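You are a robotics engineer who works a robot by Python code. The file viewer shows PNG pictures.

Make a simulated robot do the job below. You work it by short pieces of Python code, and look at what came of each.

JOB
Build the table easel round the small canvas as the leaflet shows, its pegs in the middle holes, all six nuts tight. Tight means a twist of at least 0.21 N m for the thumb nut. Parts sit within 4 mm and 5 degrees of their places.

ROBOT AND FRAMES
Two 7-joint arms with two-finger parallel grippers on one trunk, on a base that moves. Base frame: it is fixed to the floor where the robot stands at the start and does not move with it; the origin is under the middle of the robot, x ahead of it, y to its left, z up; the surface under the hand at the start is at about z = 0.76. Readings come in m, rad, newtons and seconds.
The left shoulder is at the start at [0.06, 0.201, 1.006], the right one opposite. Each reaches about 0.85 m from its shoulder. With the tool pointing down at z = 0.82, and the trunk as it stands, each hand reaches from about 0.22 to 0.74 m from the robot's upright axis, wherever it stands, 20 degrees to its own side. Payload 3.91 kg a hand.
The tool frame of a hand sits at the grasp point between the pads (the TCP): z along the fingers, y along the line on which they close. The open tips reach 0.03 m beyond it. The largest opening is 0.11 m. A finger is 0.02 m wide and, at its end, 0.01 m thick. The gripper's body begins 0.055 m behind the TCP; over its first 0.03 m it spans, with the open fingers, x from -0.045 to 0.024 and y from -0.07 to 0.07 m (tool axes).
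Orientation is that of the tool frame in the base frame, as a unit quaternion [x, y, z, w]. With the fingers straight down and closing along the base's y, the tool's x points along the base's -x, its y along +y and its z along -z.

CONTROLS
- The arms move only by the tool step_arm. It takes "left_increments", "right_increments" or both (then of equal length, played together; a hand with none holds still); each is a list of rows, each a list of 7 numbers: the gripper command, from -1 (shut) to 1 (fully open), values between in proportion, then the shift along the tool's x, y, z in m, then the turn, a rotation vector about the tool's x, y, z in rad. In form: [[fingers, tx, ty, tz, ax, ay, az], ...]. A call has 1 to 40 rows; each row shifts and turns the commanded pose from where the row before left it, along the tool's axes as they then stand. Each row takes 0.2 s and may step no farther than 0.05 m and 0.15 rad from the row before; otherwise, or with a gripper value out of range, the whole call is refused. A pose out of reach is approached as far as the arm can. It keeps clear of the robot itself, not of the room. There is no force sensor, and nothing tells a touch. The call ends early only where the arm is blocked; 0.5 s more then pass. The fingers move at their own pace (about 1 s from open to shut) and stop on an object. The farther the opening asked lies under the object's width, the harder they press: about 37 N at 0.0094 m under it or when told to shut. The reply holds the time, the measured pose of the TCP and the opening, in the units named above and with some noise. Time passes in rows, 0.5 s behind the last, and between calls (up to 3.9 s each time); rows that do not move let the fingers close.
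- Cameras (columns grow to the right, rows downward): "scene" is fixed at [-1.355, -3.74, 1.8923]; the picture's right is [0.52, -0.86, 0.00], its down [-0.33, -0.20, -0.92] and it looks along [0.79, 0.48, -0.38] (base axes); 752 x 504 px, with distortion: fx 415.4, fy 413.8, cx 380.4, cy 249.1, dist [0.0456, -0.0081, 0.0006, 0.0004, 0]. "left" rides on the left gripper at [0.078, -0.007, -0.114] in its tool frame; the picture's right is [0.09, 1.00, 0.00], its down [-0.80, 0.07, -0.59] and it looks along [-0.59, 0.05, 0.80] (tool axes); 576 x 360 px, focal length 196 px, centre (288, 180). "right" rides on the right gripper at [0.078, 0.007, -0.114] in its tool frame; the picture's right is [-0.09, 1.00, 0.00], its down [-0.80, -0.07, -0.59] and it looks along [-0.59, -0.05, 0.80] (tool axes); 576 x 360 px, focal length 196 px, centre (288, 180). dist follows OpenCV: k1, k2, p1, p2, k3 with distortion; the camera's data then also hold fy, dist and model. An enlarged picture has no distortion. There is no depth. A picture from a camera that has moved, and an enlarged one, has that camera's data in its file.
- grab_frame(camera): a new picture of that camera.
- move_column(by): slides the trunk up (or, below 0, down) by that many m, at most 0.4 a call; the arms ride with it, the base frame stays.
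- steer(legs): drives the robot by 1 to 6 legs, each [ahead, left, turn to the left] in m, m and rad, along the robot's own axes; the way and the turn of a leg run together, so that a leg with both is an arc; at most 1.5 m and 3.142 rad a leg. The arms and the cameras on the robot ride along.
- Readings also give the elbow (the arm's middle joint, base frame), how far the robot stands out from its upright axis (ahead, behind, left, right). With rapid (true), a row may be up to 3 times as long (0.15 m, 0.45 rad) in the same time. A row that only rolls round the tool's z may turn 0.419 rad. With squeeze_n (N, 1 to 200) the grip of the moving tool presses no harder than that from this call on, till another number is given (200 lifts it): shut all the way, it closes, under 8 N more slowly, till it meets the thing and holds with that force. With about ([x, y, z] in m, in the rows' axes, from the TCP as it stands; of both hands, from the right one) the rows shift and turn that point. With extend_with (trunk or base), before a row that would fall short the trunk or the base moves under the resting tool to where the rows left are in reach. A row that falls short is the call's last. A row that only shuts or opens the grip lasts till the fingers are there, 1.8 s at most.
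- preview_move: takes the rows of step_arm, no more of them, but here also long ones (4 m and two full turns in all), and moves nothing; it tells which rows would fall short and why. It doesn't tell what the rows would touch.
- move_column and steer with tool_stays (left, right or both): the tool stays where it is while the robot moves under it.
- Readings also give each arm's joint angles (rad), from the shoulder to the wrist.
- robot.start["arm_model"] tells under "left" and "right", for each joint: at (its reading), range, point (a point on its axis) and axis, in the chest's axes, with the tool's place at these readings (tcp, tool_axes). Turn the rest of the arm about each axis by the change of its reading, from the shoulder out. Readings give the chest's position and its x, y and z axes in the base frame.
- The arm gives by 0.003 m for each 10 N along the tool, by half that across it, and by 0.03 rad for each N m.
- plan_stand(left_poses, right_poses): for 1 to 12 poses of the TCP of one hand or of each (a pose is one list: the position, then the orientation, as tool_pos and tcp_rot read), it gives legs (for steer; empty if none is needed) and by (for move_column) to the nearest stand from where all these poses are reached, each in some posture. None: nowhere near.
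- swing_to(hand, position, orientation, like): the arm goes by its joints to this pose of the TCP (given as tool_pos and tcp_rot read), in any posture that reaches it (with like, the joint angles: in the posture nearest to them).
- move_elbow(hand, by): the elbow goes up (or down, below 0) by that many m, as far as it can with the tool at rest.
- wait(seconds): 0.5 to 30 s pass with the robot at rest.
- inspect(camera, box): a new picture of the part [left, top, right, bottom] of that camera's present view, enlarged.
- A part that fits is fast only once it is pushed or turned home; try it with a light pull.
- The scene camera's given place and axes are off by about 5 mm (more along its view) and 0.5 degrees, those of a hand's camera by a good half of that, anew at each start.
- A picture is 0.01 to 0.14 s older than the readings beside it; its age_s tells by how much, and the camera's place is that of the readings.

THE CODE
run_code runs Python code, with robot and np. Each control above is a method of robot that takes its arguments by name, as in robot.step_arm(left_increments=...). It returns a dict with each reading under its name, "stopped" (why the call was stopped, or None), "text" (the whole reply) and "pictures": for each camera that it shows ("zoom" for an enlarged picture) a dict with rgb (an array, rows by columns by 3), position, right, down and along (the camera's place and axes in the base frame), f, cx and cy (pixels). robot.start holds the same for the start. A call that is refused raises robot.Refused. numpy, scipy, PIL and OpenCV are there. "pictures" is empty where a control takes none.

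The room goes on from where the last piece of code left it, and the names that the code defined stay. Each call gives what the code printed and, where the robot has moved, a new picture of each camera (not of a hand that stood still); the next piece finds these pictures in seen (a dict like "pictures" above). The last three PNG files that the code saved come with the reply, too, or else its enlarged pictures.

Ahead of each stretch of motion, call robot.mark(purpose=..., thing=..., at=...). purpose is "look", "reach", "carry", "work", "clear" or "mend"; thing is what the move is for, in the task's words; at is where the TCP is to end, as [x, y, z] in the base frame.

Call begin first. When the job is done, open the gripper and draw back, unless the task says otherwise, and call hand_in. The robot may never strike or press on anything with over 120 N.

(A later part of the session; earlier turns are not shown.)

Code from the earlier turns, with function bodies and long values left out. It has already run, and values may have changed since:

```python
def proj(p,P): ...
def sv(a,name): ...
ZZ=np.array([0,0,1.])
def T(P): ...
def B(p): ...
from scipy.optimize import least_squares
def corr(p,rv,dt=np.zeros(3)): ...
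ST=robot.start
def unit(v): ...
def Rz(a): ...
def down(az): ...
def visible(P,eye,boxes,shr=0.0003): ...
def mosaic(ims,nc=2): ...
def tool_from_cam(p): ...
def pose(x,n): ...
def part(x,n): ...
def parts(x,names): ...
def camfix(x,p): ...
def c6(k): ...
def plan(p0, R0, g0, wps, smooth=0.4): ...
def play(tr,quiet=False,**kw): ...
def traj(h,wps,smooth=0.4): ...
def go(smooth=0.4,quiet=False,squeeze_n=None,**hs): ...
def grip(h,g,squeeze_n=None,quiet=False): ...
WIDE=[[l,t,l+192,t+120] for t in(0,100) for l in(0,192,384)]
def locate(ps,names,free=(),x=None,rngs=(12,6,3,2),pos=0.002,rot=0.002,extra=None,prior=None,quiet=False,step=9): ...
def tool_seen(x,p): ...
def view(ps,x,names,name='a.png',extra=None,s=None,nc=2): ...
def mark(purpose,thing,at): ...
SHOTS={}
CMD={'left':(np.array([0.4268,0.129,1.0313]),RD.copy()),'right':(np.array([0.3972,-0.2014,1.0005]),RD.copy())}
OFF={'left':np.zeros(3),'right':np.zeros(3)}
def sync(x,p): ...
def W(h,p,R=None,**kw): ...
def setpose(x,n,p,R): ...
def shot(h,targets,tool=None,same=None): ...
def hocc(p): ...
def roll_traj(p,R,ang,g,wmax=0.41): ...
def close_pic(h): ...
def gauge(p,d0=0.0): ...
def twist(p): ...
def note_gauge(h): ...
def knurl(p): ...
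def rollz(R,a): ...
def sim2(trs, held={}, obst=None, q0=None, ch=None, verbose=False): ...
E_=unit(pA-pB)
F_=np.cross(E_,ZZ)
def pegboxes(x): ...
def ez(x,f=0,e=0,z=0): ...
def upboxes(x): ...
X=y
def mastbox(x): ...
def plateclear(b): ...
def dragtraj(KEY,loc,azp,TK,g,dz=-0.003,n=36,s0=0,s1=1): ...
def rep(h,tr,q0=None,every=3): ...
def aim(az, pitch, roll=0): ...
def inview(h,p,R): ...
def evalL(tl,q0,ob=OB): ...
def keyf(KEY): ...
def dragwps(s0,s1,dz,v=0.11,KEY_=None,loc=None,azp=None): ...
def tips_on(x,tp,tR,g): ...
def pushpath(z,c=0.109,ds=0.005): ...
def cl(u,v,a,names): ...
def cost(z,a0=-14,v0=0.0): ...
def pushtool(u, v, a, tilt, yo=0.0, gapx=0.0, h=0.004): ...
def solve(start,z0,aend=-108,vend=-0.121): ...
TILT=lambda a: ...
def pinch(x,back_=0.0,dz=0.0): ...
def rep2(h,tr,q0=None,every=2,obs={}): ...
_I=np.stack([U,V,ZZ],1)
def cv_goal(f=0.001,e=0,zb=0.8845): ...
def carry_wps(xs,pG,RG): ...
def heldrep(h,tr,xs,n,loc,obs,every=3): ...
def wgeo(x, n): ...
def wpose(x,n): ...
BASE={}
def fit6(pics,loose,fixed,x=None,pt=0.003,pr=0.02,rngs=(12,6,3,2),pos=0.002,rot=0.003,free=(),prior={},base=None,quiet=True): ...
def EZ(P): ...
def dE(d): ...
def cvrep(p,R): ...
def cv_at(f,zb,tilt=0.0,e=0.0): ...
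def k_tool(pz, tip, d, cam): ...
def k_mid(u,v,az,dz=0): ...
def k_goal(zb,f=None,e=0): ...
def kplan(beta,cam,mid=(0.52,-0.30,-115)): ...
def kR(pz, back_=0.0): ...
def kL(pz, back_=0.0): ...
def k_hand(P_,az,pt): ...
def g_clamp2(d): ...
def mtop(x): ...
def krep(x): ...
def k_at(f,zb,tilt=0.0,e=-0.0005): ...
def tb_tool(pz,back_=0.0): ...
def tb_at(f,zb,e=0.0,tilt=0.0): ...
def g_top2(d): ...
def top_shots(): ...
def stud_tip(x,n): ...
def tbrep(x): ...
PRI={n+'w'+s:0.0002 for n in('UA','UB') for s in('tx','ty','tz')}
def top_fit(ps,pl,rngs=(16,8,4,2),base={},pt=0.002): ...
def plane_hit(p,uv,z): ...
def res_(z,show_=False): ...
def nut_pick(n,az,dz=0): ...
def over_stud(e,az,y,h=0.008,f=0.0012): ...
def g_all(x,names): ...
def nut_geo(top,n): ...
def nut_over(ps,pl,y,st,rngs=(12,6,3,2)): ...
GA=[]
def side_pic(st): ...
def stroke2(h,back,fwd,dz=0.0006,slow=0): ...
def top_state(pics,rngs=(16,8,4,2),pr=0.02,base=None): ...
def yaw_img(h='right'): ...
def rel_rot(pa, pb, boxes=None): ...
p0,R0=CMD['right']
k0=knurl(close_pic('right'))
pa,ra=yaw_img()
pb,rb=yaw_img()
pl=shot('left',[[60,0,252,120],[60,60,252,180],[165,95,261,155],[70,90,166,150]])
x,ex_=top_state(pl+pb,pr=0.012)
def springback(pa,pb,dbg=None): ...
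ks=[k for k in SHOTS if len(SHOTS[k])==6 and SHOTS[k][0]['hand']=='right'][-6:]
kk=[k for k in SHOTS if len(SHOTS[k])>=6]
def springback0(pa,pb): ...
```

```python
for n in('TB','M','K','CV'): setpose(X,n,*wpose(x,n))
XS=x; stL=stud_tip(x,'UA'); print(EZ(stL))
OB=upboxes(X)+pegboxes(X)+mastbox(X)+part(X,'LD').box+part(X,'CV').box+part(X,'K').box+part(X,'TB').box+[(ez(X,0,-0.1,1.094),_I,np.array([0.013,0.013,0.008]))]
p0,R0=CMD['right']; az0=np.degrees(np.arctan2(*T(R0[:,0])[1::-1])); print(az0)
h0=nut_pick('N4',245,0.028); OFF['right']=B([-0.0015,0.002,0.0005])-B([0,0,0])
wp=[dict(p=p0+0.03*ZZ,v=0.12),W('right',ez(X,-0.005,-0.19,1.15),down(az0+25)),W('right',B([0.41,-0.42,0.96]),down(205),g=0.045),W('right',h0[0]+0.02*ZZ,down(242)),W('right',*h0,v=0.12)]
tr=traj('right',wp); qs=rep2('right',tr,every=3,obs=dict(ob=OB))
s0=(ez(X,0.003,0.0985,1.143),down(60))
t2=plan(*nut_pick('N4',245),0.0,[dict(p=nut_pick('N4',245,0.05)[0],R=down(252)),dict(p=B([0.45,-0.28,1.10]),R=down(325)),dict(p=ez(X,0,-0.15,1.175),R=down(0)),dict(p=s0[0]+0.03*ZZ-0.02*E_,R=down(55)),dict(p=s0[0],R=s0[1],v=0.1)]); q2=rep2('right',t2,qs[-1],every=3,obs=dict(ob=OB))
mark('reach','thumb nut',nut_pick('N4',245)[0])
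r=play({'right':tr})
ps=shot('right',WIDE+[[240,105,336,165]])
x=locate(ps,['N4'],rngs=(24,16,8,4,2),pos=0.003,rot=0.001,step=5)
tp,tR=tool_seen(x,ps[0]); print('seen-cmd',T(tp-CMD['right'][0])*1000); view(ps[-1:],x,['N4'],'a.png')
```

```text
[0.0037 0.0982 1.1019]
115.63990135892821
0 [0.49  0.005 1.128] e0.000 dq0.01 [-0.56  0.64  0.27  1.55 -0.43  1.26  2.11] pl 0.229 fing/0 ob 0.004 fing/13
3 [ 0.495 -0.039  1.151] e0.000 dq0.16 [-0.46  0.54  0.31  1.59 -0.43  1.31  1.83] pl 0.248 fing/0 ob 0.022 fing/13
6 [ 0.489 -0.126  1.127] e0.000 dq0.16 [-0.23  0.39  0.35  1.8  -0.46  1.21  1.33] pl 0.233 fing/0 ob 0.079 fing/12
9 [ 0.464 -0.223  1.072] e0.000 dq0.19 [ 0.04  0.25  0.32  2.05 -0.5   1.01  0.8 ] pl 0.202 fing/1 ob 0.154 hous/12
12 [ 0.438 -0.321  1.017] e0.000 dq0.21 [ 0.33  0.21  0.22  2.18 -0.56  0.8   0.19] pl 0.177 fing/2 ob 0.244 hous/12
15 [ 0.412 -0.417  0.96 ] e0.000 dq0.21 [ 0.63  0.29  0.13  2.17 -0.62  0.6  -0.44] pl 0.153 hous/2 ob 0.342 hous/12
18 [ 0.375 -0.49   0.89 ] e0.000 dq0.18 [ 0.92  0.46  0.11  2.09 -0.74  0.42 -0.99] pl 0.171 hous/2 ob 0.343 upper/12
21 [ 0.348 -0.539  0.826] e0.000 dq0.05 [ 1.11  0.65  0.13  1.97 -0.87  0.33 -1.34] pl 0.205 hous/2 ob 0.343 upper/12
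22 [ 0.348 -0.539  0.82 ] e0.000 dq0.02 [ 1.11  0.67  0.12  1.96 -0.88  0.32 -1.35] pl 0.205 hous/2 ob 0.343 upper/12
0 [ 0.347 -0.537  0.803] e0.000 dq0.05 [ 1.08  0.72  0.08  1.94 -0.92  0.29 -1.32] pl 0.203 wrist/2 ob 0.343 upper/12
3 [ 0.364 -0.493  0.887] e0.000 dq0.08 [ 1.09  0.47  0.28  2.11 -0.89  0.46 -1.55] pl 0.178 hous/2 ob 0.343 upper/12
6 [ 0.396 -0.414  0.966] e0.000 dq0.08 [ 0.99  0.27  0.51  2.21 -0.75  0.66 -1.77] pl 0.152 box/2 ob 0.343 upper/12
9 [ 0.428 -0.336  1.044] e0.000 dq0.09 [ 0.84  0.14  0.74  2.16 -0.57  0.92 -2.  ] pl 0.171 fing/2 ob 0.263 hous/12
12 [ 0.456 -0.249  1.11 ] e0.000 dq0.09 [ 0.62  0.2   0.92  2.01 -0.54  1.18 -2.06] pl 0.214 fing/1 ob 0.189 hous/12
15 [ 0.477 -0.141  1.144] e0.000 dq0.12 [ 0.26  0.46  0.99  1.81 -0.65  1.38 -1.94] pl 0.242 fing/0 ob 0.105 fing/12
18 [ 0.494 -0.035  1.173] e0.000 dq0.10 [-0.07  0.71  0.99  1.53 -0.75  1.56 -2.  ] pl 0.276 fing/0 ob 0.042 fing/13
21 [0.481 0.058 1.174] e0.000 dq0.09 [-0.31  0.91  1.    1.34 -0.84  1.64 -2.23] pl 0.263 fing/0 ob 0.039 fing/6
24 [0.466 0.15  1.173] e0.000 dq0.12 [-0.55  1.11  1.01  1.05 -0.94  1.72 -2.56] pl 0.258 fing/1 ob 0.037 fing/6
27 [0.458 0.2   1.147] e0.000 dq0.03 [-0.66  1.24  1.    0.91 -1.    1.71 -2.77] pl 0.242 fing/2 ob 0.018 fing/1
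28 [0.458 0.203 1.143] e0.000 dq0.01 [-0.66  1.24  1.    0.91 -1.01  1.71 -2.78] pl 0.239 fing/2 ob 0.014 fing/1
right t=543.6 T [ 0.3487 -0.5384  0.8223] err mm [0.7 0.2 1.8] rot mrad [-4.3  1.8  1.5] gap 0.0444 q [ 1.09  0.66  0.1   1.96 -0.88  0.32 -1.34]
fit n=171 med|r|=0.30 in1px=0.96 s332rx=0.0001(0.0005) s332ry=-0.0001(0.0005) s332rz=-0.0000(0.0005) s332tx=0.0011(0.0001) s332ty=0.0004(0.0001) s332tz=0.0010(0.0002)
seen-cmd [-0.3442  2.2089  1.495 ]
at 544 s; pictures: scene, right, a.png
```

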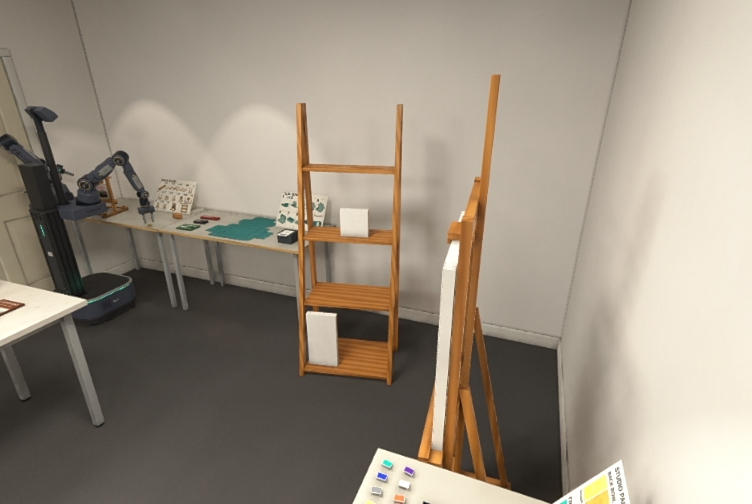

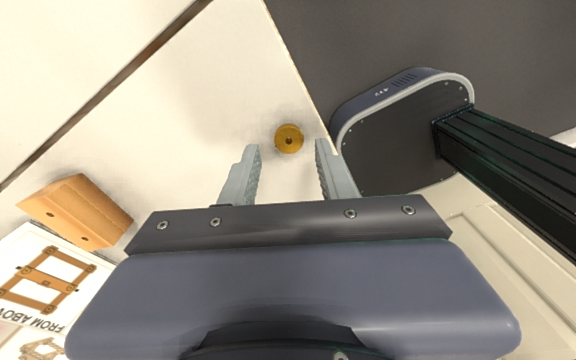

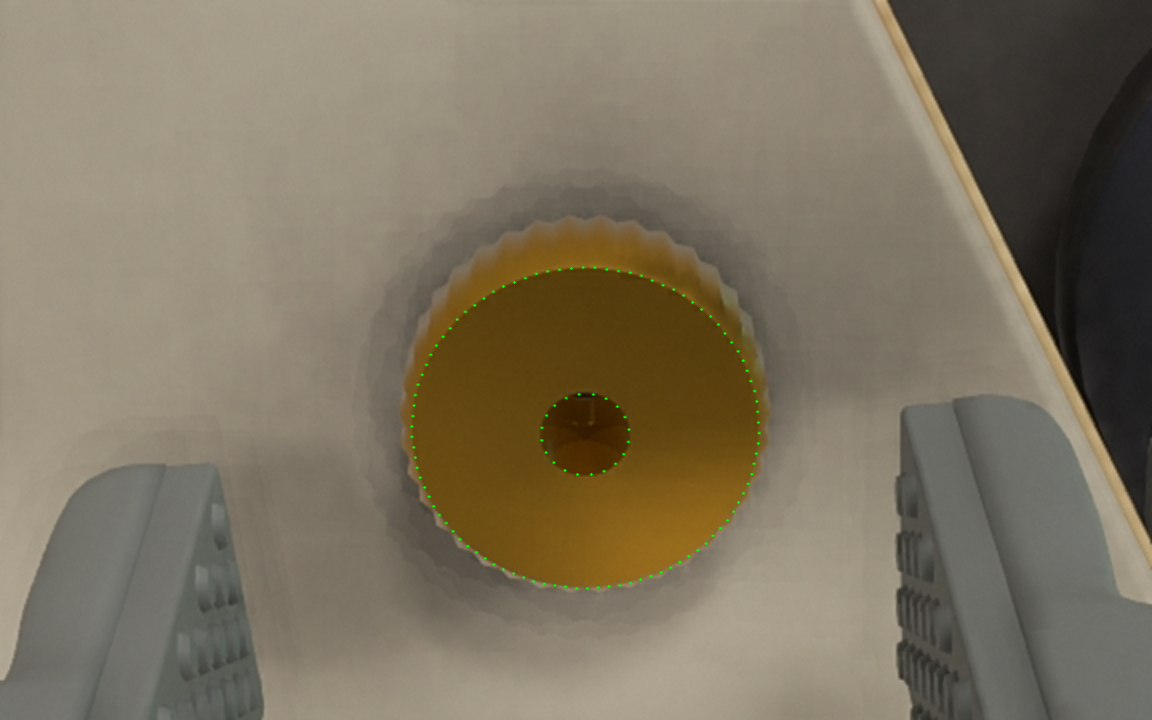

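```python
sync(x,ps[0]); g=nut_pick('N4',245)
r=go(right=[W('right',*g,v=0.08,g=0.036)],quiet=True); r=grip('right',0.0)
p=close_pic('right'); y,im=gauge(p); print(np.round([y['x']*1e3,y['y']*1e3,y['z']*1e3],1))
OFF['right']=B([-0.002,0.0025,-0.002])-B([0,0,0]); s0=over_stud(0.0988,52,y,h=0.009,f=0.003); p0,R0=CMD['right']
wp=[dict(p=p0+0.05*ZZ,R=Rz(7)@R0),W('right',B([0.45,-0.28,1.10]),down(322)),W('right',ez(X,0,-0.15,1.17),down(355)),W('right',s0[0]+0.022*ZZ-0.02*E_,down(48)),W('right',*s0,v=0.08)]
tr=traj('right',wp); Q=sim2({'right':tr},obst=OB)
mark('carry','thumb nut',s0[0]-0.018*ZZ)
r=play({'right':tr})
ps=shot('right',WIDE+[[240,110,336,170]]); pl=shot('left',[[60,60,252,180],[165,115,261,175]])
for n in('UA','UB'): setpose(X,n+'x',*wpose(XS,n))
y,_=gauge(close_pic('right')); print(np.round([y['x']*1e3,y['y']*1e3,y['z']*1e3],1))
def nut_over(ps,pl,y,st,rngs=(16,8,4,2)):
    def exn(x,p):
        tp,tR=tool_seen(x,ps[0]); top=tp+tR@np.array([y['x'],y['y'],y['z']]); g=nut_geo(top,tR[:,2])
        if p['hand']=='left': g.seg=[]
        else: g.cyl=[]; g.box=[(top+tR[:,2]*0.0035,tR,np.array([0.0125,0.0125,0.0035]))]
        return g
    x=dict(X); pri=dict(PRI); fr=[]
    for n in('TB','UA','UB','M','K'):
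        BASE[n]=pose(X,n+'x' if n[0]=='U' else n)
        for i,k in enumerate(c6(n+'w')): x[k]=0.; pri.setdefault(k,0.006 if i<3 else 0.0015); fr.append(k)
    pri['UAwtz']=0.001
    def ex(x,p):
        g=exn(x,p)
        for n in('TB','UA','UB','M','K'): g=g+wgeo(x,n)
        return g+parts(X,['CV','LD']).occ()
    x=locate(ps+pl,['A','B','C1','C2'],fr,x=x,extra=ex,prior=pri,rngs=rngs,pos=0.002,rot=0.003,quiet=True,step=7)
    tp,tR=tool_seen(x,ps[0]); nb=tp+tR@np.array([y['x'],y['y'],y['z']+X['nH']]); pb,Rb=wpose(x,'TB'); sg=1 if st=='UB' else -1
    print('nut bottom',(EZ(nb)*1000).round(1),'stud',(EZ(stud_tip(x,st))*1000).round(1),'hole',(EZ(pb+sg*Rb[:,0]*X['S'])*1000).round(1),'tool tilt',(dE(tR[:,2])*1000).round(1)[:2],'seen-cmd',(T(tp-CMD['right'][0])*1000).round(1))
    return x,ex,nb
x,ex_,nb=nut_over(ps,pl,y,'UA')
view([ps[1],ps[6]]+pl,x,['A','B','C1','C2'],'a.png',extra=ex_)
```

```text
right t=545.6 T [ 0.3454 -0.5397  0.7932] err mm [-1.4 -0.8  1.7] rot mrad [ 1.1  4.5 -0.1] gap 0.0251 q [ 1.08  0.75  0.06  1.92 -0.91  0.27 -1.31]
[-1.1 -0.1 20.5]
rows 28 ik 0.0002 max dq 0.13 | right wall 0.143 cam/left@27; right leaflet 0.303 hous@0; right z 0.099 box@0; right obst 0.017 fing/1@27; left wall 0.040 wrist/left@0; left leaflet 0.613 fing@0; left z 0.318 upper@0; left obst 0.058 fing/12@0; arms 0.062 fing-fing@27
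  q end {'right': array([-0.67,  1.24,  0.98,  0.89, -1.  ,  1.71, -2.66]), 'left': array([ 0.05, -0.44, -0.84,  2.44,  0.86,  0.57, -2.02])}
right t=552.2 T [0.461  0.2031 1.1463] err mm [ 0.3  1.9 -0.7] rot mrad [-2.6  8.8 -0.8] gap 0.025 q [-0.68  1.23  0.95  0.89 -0.96  1.7  -2.66]
[-1.  -0.1 20.2]
nut bottom [   2.6   97.9 1110.8] stud [   4.8   97.8 1101.1] hole [   3.4   98.9 1073.5] tool tilt [-4.   3.5] seen-cmd [-2.2  1.3 -2.6]
at 552 s; pictures: scene, right, a.png
```

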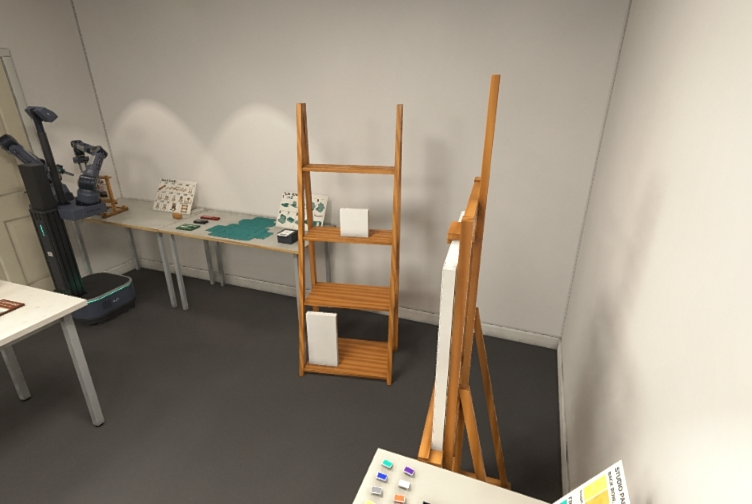

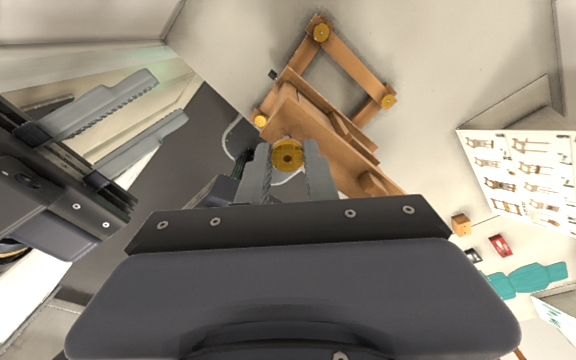

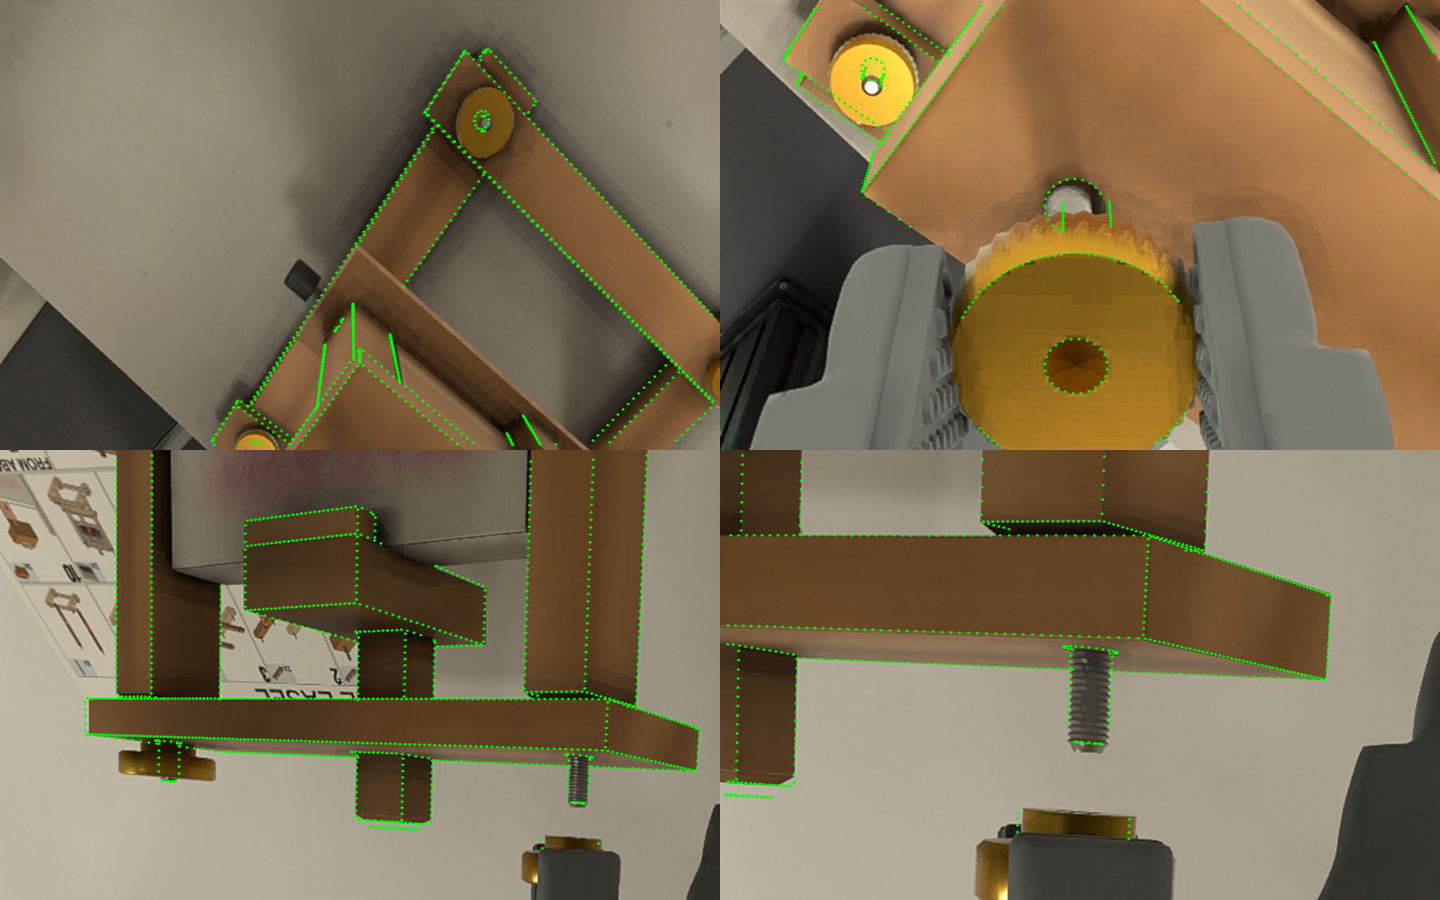

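```python
cR=camfix(x,ps[6]); cL=camfix(x,pl[1]); tp,tR=tool_seen(x,ps[0])
def pix(a,b,ox,oy): return ((a-ox)/1.25,(b-oy)/1.25)
def solve2(obs):
    # obs: (camera, pixel column, height) -> point in plan
    f=lambda z:[proj(c,ez(X,z[0],z[1],h))[0][0]-u_ for c,u_,h in obs]
    return least_squares(f,[0.003,0.099],x_scale=0.001).x
sA=solve2([(cR,pix(1069,205,720,0)[0],1.090),(cL,pix(1089,735,720,450)[0],1.100)])
nA=solve2([(cR,pix(1076,366,720,0)[0],EZ(nb)[2]+0.0134),(cL,pix(1079.5,818,720,450)[0],EZ(nb)[2]+0.001)])
print(sA*1000,nA*1000,(sA-nA)*1000,dE(cR['right']).round(2),dE(cL['right']).round(2))
# third cue: the stud's near edge at the bar's top
print([proj(cR,ez(X,sA[0],sA[1],1.0875)+0.0029*unit((cR['position']-nb)*[1,1,0]))[0]*1.25+[720,0]], [proj(cR,ez(X,nA[0],nA[1],EZ(nb)[2]+0.0134))[0]*1.25+[720,0]])
```

```text
[ 3.1176 99.4723] [ 3.2343 98.2482] [-0.1167  1.2241] [ 0.61 -0.79 -0.  ] [ 0.37  0.93 -0.07]
[array([1069.3542,  185.2775])] [array([1076.    ,  360.7228])]
at 552 s; pictures: none, as the robot has not moved
```

```python
import inspect as _insp
p0,R0=CMD['right']; d=0.0011*E_-0.0001*F_
mark('carry','thumb nut',p0+d-0.0185*ZZ)
r=go(right=[dict(p=p0+d-0.005*ZZ,v=0.03),dict(p=p0+d-0.0185*ZZ,v=0.025)],smooth=0.3)
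y=note_gauge('right'); sv(side_pic('UA')['rgb'],'b.png')
```

```text
right t=553.7 T [0.4602 0.2034 1.1295] err mm [-0.2  1.1  1. ] rot mrad [-0.8  9.5 -0.8] gap 0.025 q [-0.65  1.25  0.96  0.94 -0.98  1.66 -2.64]
   nut top in tool mm [-1.  -0.1 20.3] STUD TIP -2.25 mm twist mrad -1.3
at 554 s; pictures: scene, right, a.png, b.png
```

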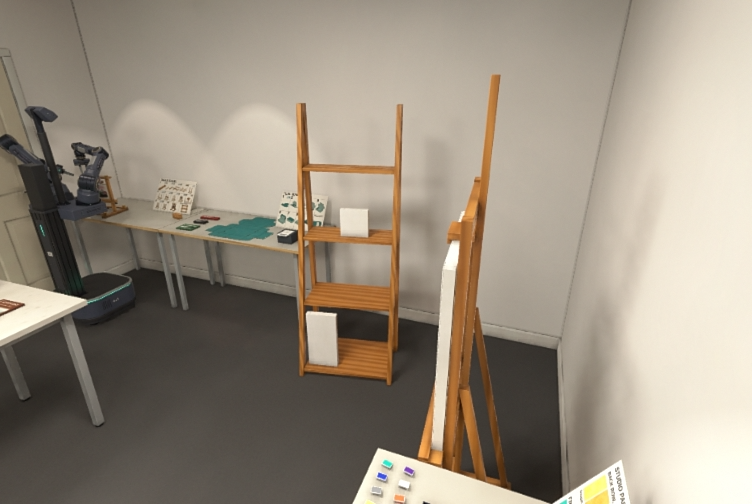

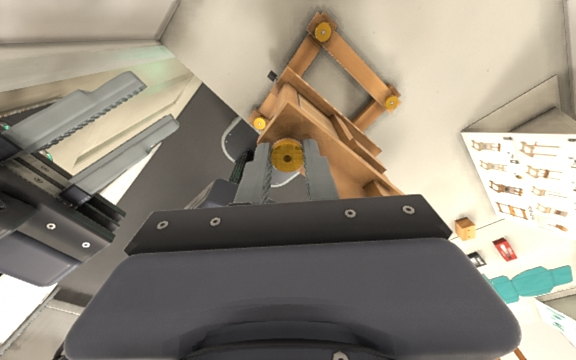

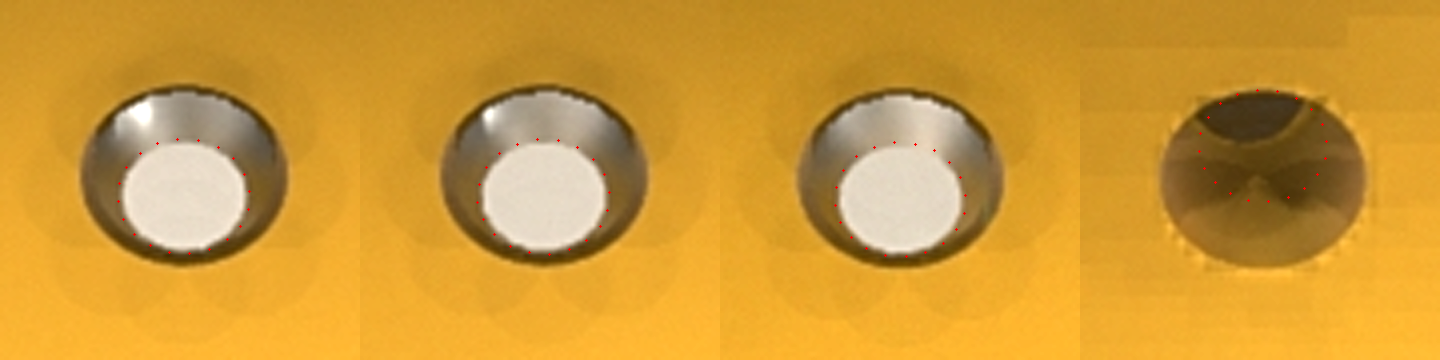

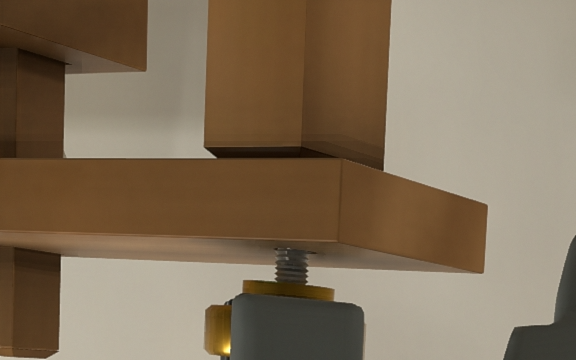

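```python
print(len(GA))
sv(mosaic(GA[-12:],4),'a.png')
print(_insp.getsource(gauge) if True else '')
p=side_pic('UA'); sv(p['rgb'],'b.png')
print(ST['right'] if 'right' in ST else ST.keys())
```

```text
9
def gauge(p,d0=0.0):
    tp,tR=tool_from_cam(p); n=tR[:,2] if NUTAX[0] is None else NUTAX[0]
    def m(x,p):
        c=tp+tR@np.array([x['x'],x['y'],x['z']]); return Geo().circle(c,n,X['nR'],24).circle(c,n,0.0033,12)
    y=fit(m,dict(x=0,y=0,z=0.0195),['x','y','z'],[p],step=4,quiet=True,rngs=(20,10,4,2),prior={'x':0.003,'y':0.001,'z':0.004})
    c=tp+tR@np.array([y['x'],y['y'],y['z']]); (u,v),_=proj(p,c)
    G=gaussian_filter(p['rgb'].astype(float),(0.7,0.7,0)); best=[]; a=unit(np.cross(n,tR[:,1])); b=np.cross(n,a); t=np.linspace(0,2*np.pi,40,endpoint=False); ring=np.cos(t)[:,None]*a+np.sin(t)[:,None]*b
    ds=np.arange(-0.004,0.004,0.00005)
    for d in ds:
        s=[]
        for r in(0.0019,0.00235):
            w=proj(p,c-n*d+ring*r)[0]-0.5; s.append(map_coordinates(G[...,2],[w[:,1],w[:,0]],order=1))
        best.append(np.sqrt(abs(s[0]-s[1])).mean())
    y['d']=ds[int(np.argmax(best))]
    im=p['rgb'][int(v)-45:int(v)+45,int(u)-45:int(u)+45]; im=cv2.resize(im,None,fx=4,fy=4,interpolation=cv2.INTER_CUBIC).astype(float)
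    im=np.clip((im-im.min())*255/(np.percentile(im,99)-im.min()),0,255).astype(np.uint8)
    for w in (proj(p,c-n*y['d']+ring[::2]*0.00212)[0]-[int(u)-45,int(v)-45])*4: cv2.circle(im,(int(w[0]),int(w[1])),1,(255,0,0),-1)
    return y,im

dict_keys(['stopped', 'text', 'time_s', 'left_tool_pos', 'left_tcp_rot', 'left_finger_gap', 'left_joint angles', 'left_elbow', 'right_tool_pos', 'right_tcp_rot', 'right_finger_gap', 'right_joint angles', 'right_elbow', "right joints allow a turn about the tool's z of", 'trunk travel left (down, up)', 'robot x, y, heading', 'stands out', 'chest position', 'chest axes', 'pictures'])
at 554 s; pictures: a.png, b.png
```

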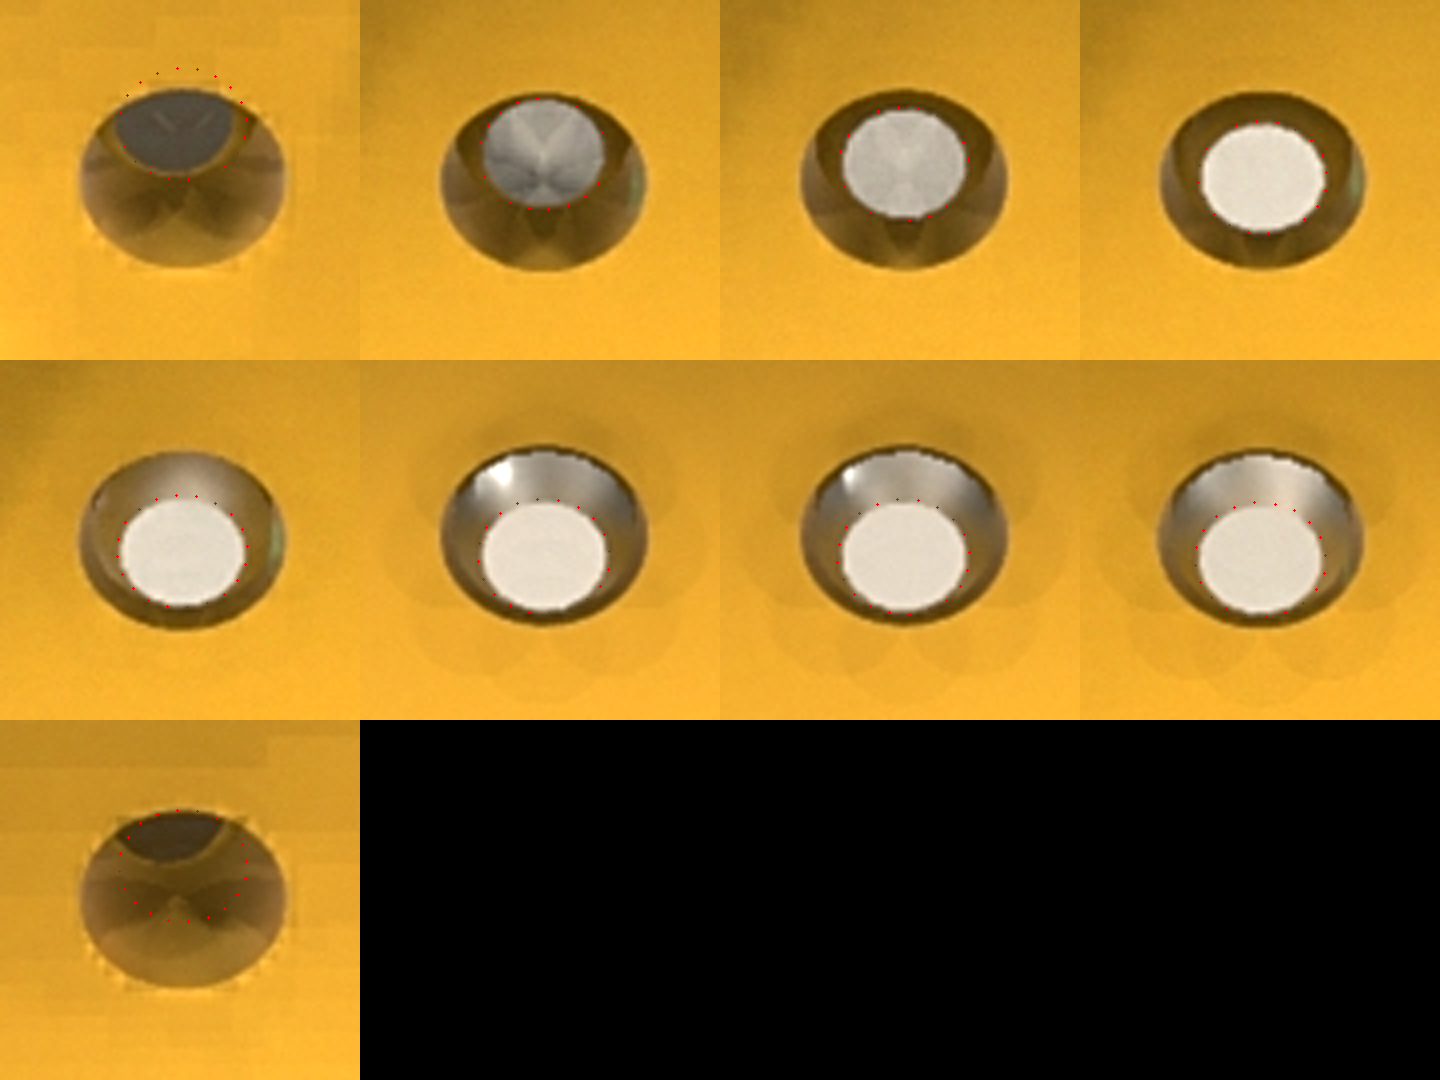

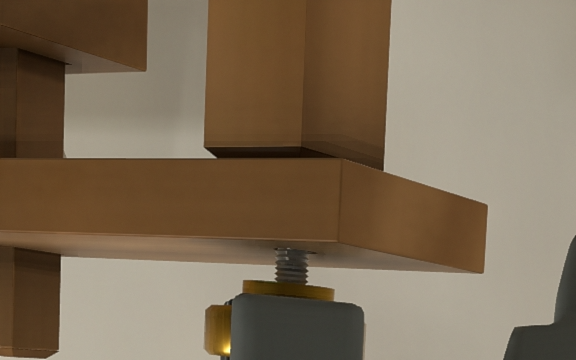

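```python
pb,rb=yaw_img(); print('tool rot seen vs cmd',rb.round(1))
pl=shot('left',[[60,0,252,120],[60,60,252,180],[165,95,261,155],[70,90,166,150]]); x,ex_=top_state(pl+pb,pr=0.012); view(pl,x,[],'b.png',extra=ex_)
tp,tR=tool_seen(x,pb[0]); print('tool seen EZ',np.round(EZ(tp),4),'axis',dE(tR[:,2]).round(4))
print('cmd',CMD['right'][0],'meas',pb[0]['raw'][0], 'tool axes in E', dE(tR[:,0]).round(2), dE(tR[:,1]).round(2))
nt=tp+tR@np.array([y['x'],y['y'],y['z']]); print('nut top EZ',np.round(EZ(nt),4))
```

```text
tool rot seen vs cmd [ 8.2 -9.1 -1.2]
bar rot [  3.3  -4.  -13.2]
L hole [   2.9   99.2 1073.8] stud [   2.7   99.  1101.9]
R hole [   0.3 -100.1 1073.2] stud [   0.9 -100.4 1102.2]
M hole [  18.1   -0.7 1073.6] mast [  19.1    0.3 1113. ] [7.1 2. ]
UA lean [ 8.6 -0.7] twist deg 0.2
UB lean [ 2.3 -3.9] twist deg -1.1
tool seen EZ [0.0027 0.0985 1.1269] axis [-0.0048  0.0041 -1.    ]
cmd [0.4156 0.2831 1.1285] meas [0.416  0.2831 1.1265] tool axes in E [ 0.74  0.67 -0.  ] [ 0.67 -0.74 -0.01]
nut top EZ [0.0018 0.0979 1.1066]
at 554 s; pictures: b.png
```

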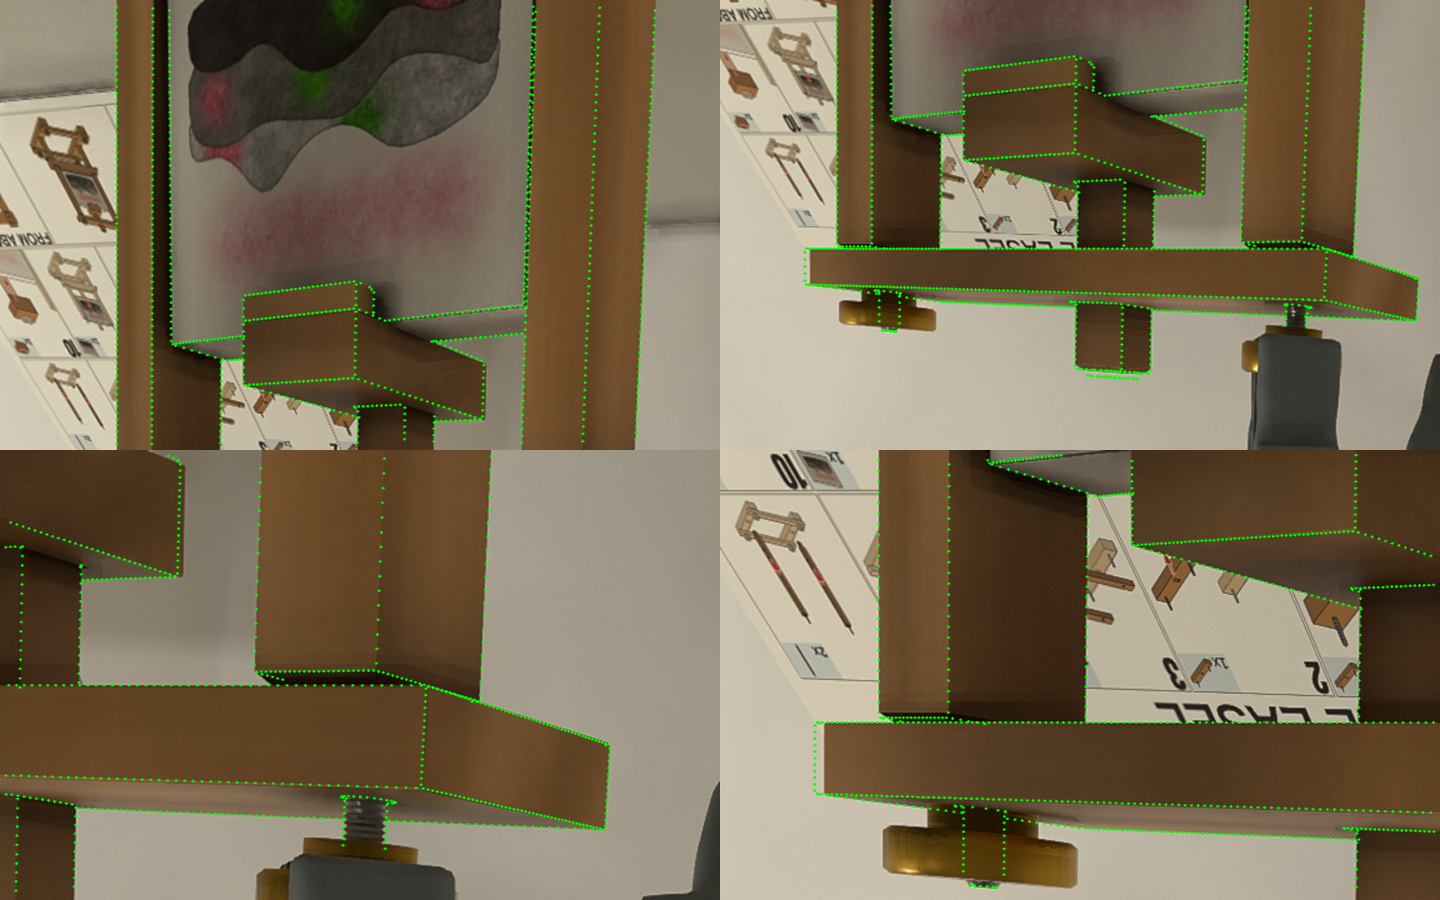

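```python
p0,R0=CMD['right']; p2=p0+0.0004*E_-0.0044*ZZ
mark('work','thumb nut',p2)
r=play({'right':[(p0+(p2-p0)*0.4,R0,0.0),(p0+(p2-p0)*0.8,R0,0.0),(p2,R0,0.0)]+roll_traj(p2,R0,5.5,0.0)})
y=note_gauge('right'); sv(side_pic('UA')['rgb'],'b.png')
```

```text
right t=557.7 T [0.4608 0.2042 1.1244] err mm [0.4 1.5 0.3] rot mrad [-5.4  8.9 -1.6] gap 0.025 q [-1.    1.08  0.03  0.94 -0.2   1.44  2.53]
   nut top in tool mm [-0.7 -0.1 19.7] STUD TIP -2.00 mm twist mrad 1.3
at 558 s; pictures: scene, right, a.png, b.png
```

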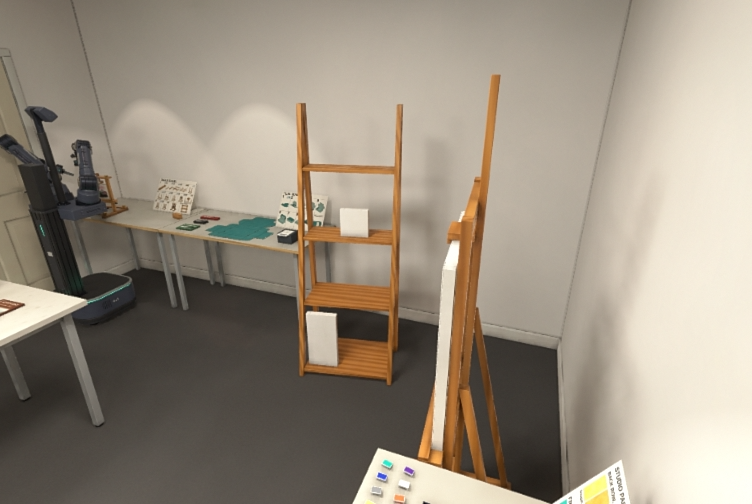

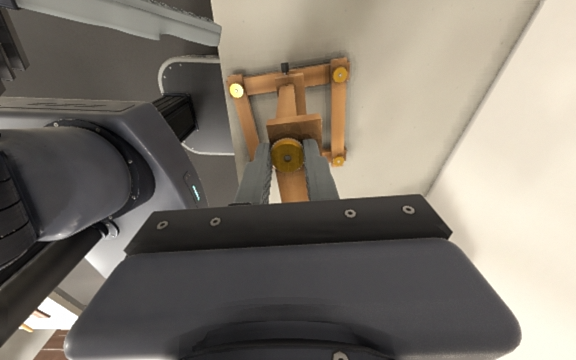

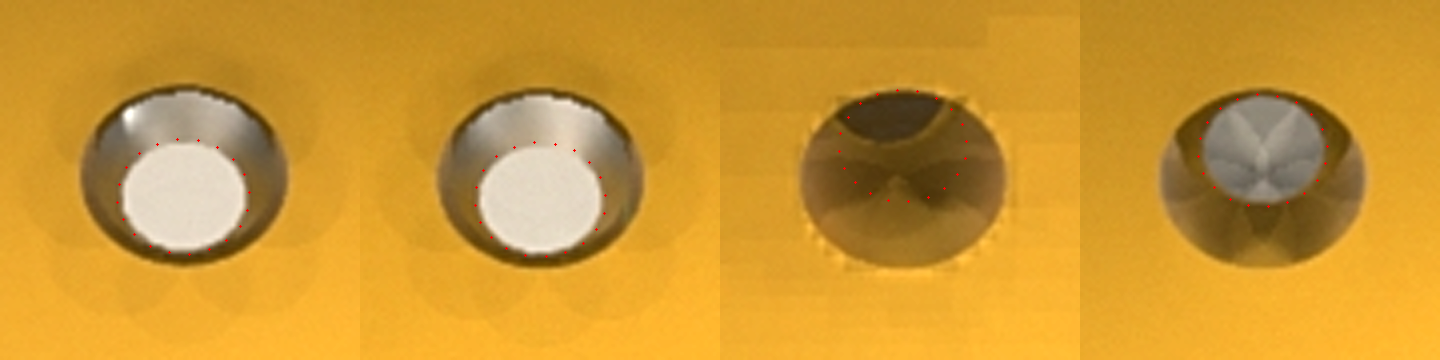

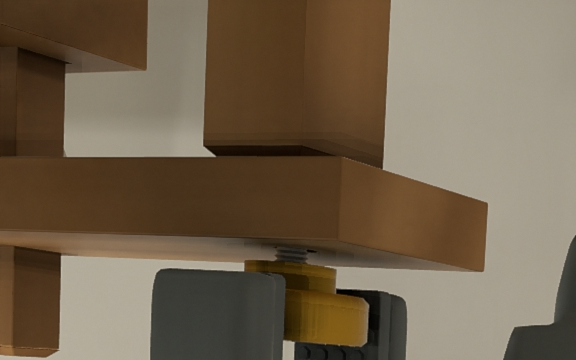

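```python
mark('work','thumb nut',CMD['right'][0]-0.0018*ZZ)
for i in range(3):
    r=stroke2('right',5.5,5.5)
    y=note_gauge('right')
    if r.get('stopped') or y['d']<-0.0020+0.0005*(i+1): print('CHECK',r.get('stopped')); break
sv(side_pic('UA')['rgb'],'b.png')
```

```text
right t=566.0 T [0.4594 0.2037 1.1235] err mm [-1.   1.1  0. ] rot mrad [-5.4  8.9 -1.6] gap 0.025 q [-0.99  1.08  0.06  0.94 -0.22  1.44  2.55]
   nut top in tool mm [-1.8 -0.  19. ] STUD TIP -1.20 mm twist mrad 2.6
right t=574.6 T [0.46   0.2037 1.122 ] err mm [-0.4  1.1 -0.9] rot mrad [-5.4 11.7  1.2] gap 0.025 q [-0.98  1.08  0.08  0.94 -0.24  1.44  2.55]
   nut top in tool mm [8.  0.8 4.1] STUD TIP 1.55 mm twist mrad -2.0
right t=583.1 T [0.4602 0.2042 1.1221] err mm [-0.2  1.6 -0.2] rot mrad [-1.2  7.3 -3.2] gap 0.0252 q [-0.99  1.08  0.07  0.94 -0.23  1.43  2.55]
   nut top in tool mm [7.  0.7 4.6] STUD TIP 2.65 mm twist mrad 4.8
at 583 s; pictures: scene, a.png, b.png
```

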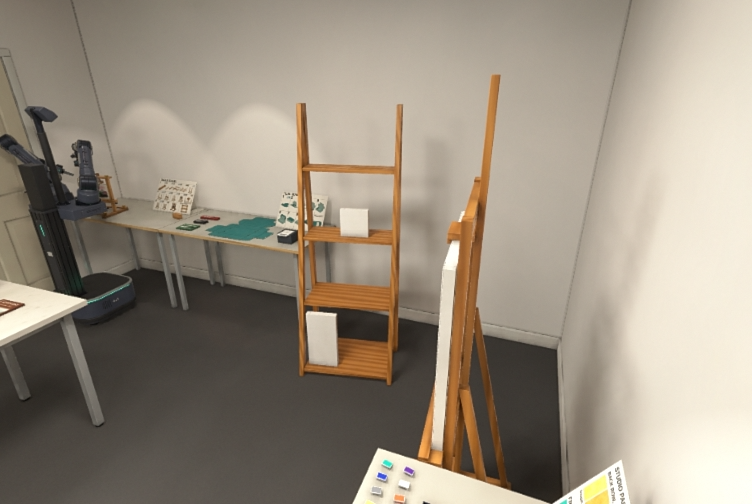

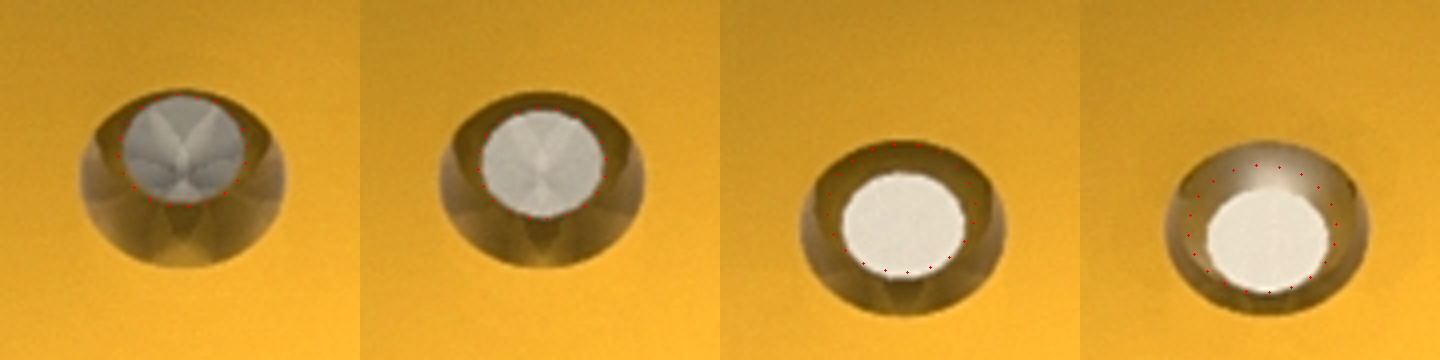

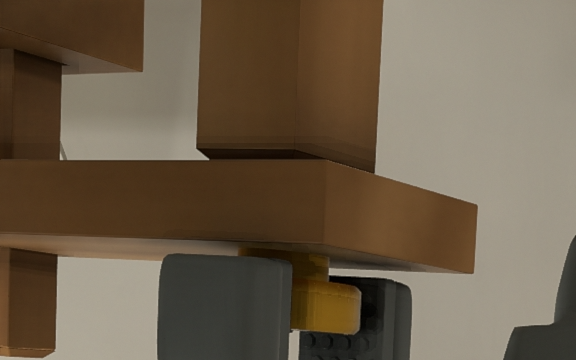

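```python
src=_insp.getsource(gauge).replace("dict(x=0,y=0,z=0.0195)","dict(x=GX0[0],y=0,z=GX0[1])").replace("rngs=(20,10,4,2)","rngs=(12,6,3,2)")
GX0=[-0.0025,0.0185]; exec(src)
y=note_gauge('right')
pb,rb=yaw_img(); print('tool rot seen vs cmd',rb.round(1))
pl=shot('left',[[60,0,252,120],[60,60,252,180],[165,95,261,155],[70,90,166,150]]); x,ex_=top_state(pl+pb,pr=0.012); view(pl,x,[],'b.png',extra=ex_)
tp,tR=tool_seen(x,pb[0]); print('tool seen EZ',np.round(EZ(tp),4),'axis',dE(tR[:,2]).round(4),'tool axes in E', dE(tR[:,0]).round(2), dE(tR[:,1]).round(2))
nt=tp+tR@np.array([y['x'],y['y'],y['z']]); print('nut top EZ',np.round(EZ(nt),4))
sv(close_pic('right')['rgb'],'c.png')
```

```text
nut top in tool mm [-3.5 -0.  19.2] STUD TIP 0.50 mm twist mrad 4.8
tool rot seen vs cmd [ 8.1 -4.2  5. ]
bar rot [ 5.8  2.7 -3.3]
L hole [   1.3   98.1 1074.3] stud [   3.    96.4 1102. ]
R hole [   0.7 -101.2 1073.1] stud [   2.3 -102.6 1102.1]
M hole [  17.4   -1.6 1073.7] mast [  17.9    0.2 1111. ] [ 8.3 -3.1]
UA lean [ 9.6 -8.5] twist deg -1.2
UB lean [  6.5 -10.8] twist deg -0.1
tool seen EZ [0.0031 0.1002 1.1206] axis [-0.0042 -0.0001 -1.    ] tool axes in E [ 0.05  1.   -0.  ] [ 1.   -0.05 -0.  ]
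nut top EZ [0.0028 0.0967 1.1014]
at 583 s; pictures: a.png, b.png, c.png
```

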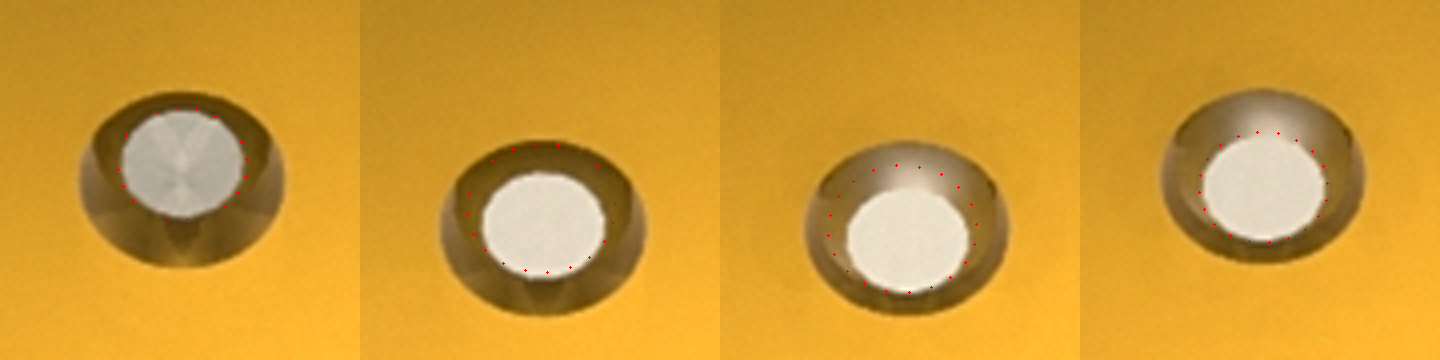

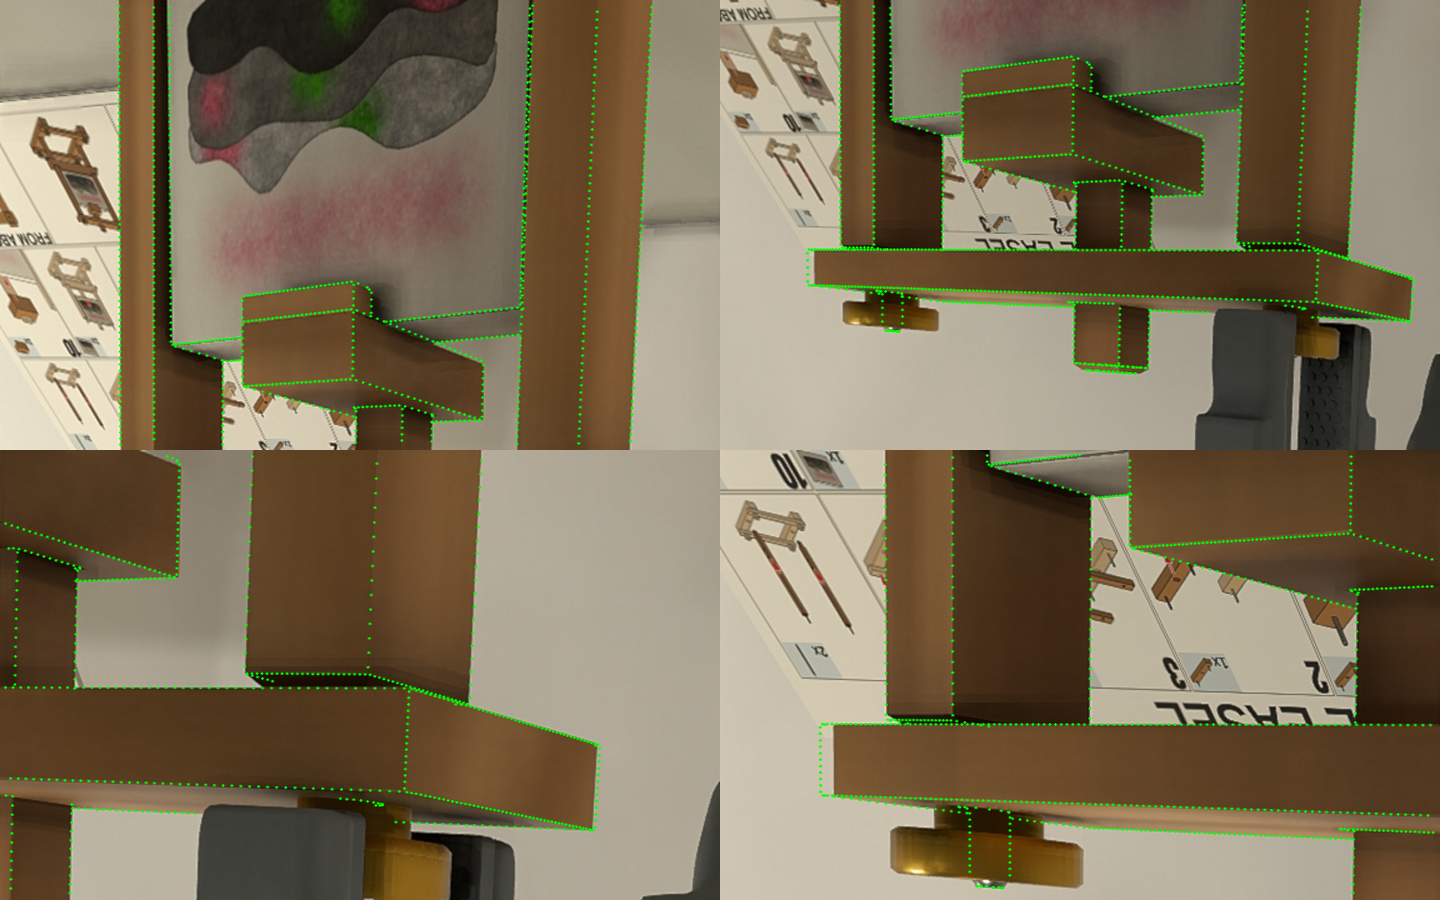

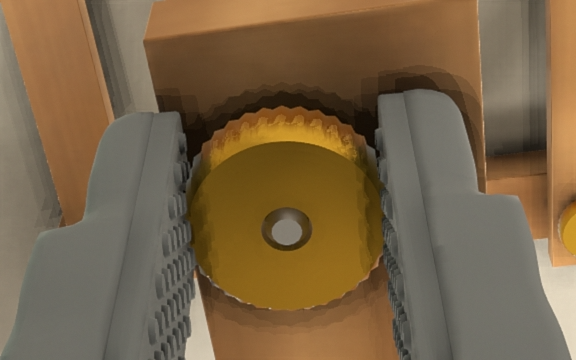

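```python
p0,R0=CMD['right']; PN4=p0.copy()
p1=p0+R0[:,0]*(-0.0033)
mark('work','thumb nut',p1)
r=play({'right':[(p0,R0,0.036),((p0+p1)/2,R0,0.036)]+roll_traj(p1,R0,-5.7,0.036)})
GX0=[0.0,0.0192]
y=note_gauge('right')
pb,rb=yaw_img(); print('tool rot seen vs cmd',rb.round(1))
pl=shot('left',[[60,0,252,120],[60,60,252,180],[165,95,261,155],[70,90,166,150]]); x,ex_=top_state(pl+pb,pr=0.012); view(pl,x,[],'b.png',extra=ex_)
tp,tR=tool_seen(x,pb[0]); print('tool seen EZ',np.round(EZ(tp),4),'axis',dE(tR[:,2]).round(4),'tool axes in E', dE(tR[:,0]).round(2), dE(tR[:,1]).round(2))
nt=tp+tR@np.array([y['x'],y['y'],y['z']]); print('nut top EZ',np.round(EZ(nt),4))
sv(close_pic('right')['rgb'],'c.png'); print(ST["right joints allow a turn about the tool's z of"])
```

```text
right t=587.3 T [0.4618 0.201  1.122 ] err mm [ 1.1  1.7 -0.3] rot mrad [-5.2  3.5  6.8] gap 0.0362 q [-0.64  1.26  0.99  0.96 -1.01  1.66 -2.83]
   nut top in tool mm [-1.3 -0.3 21.1] STUD TIP 2.80 mm twist mrad -4.5
tool rot seen vs cmd [ 1.1 -7.9 -5.9]
bar rot [ 3.8 -3.1  5.8]
L hole [   2.2   97.6 1073.4] stud [  -0.7   99.  1102.1]
R hole [   3.4 -101.7 1072.6] stud [   2.9 -102.1 1102. ]
M hole [  19.2   -2.  1073. ] mast [  18.     0.4 1112.8] [5.2 2.8]
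UA lean [-1.7 -0.5] twist deg 0.2
UB lean [ 8.3 -9.3] twist deg -0.1
tool seen EZ [0.0036 0.0974 1.1204] axis [-0.0002 -0.0039 -1.    ] tool axes in E [ 0.59  0.81 -0.  ] [ 0.81 -0.59  0.  ]
nut top EZ [0.0026 0.0965 1.0993]
[6.283, -0.175]
at 587 s; pictures: scene, right, a.png, b.png, c.png
```

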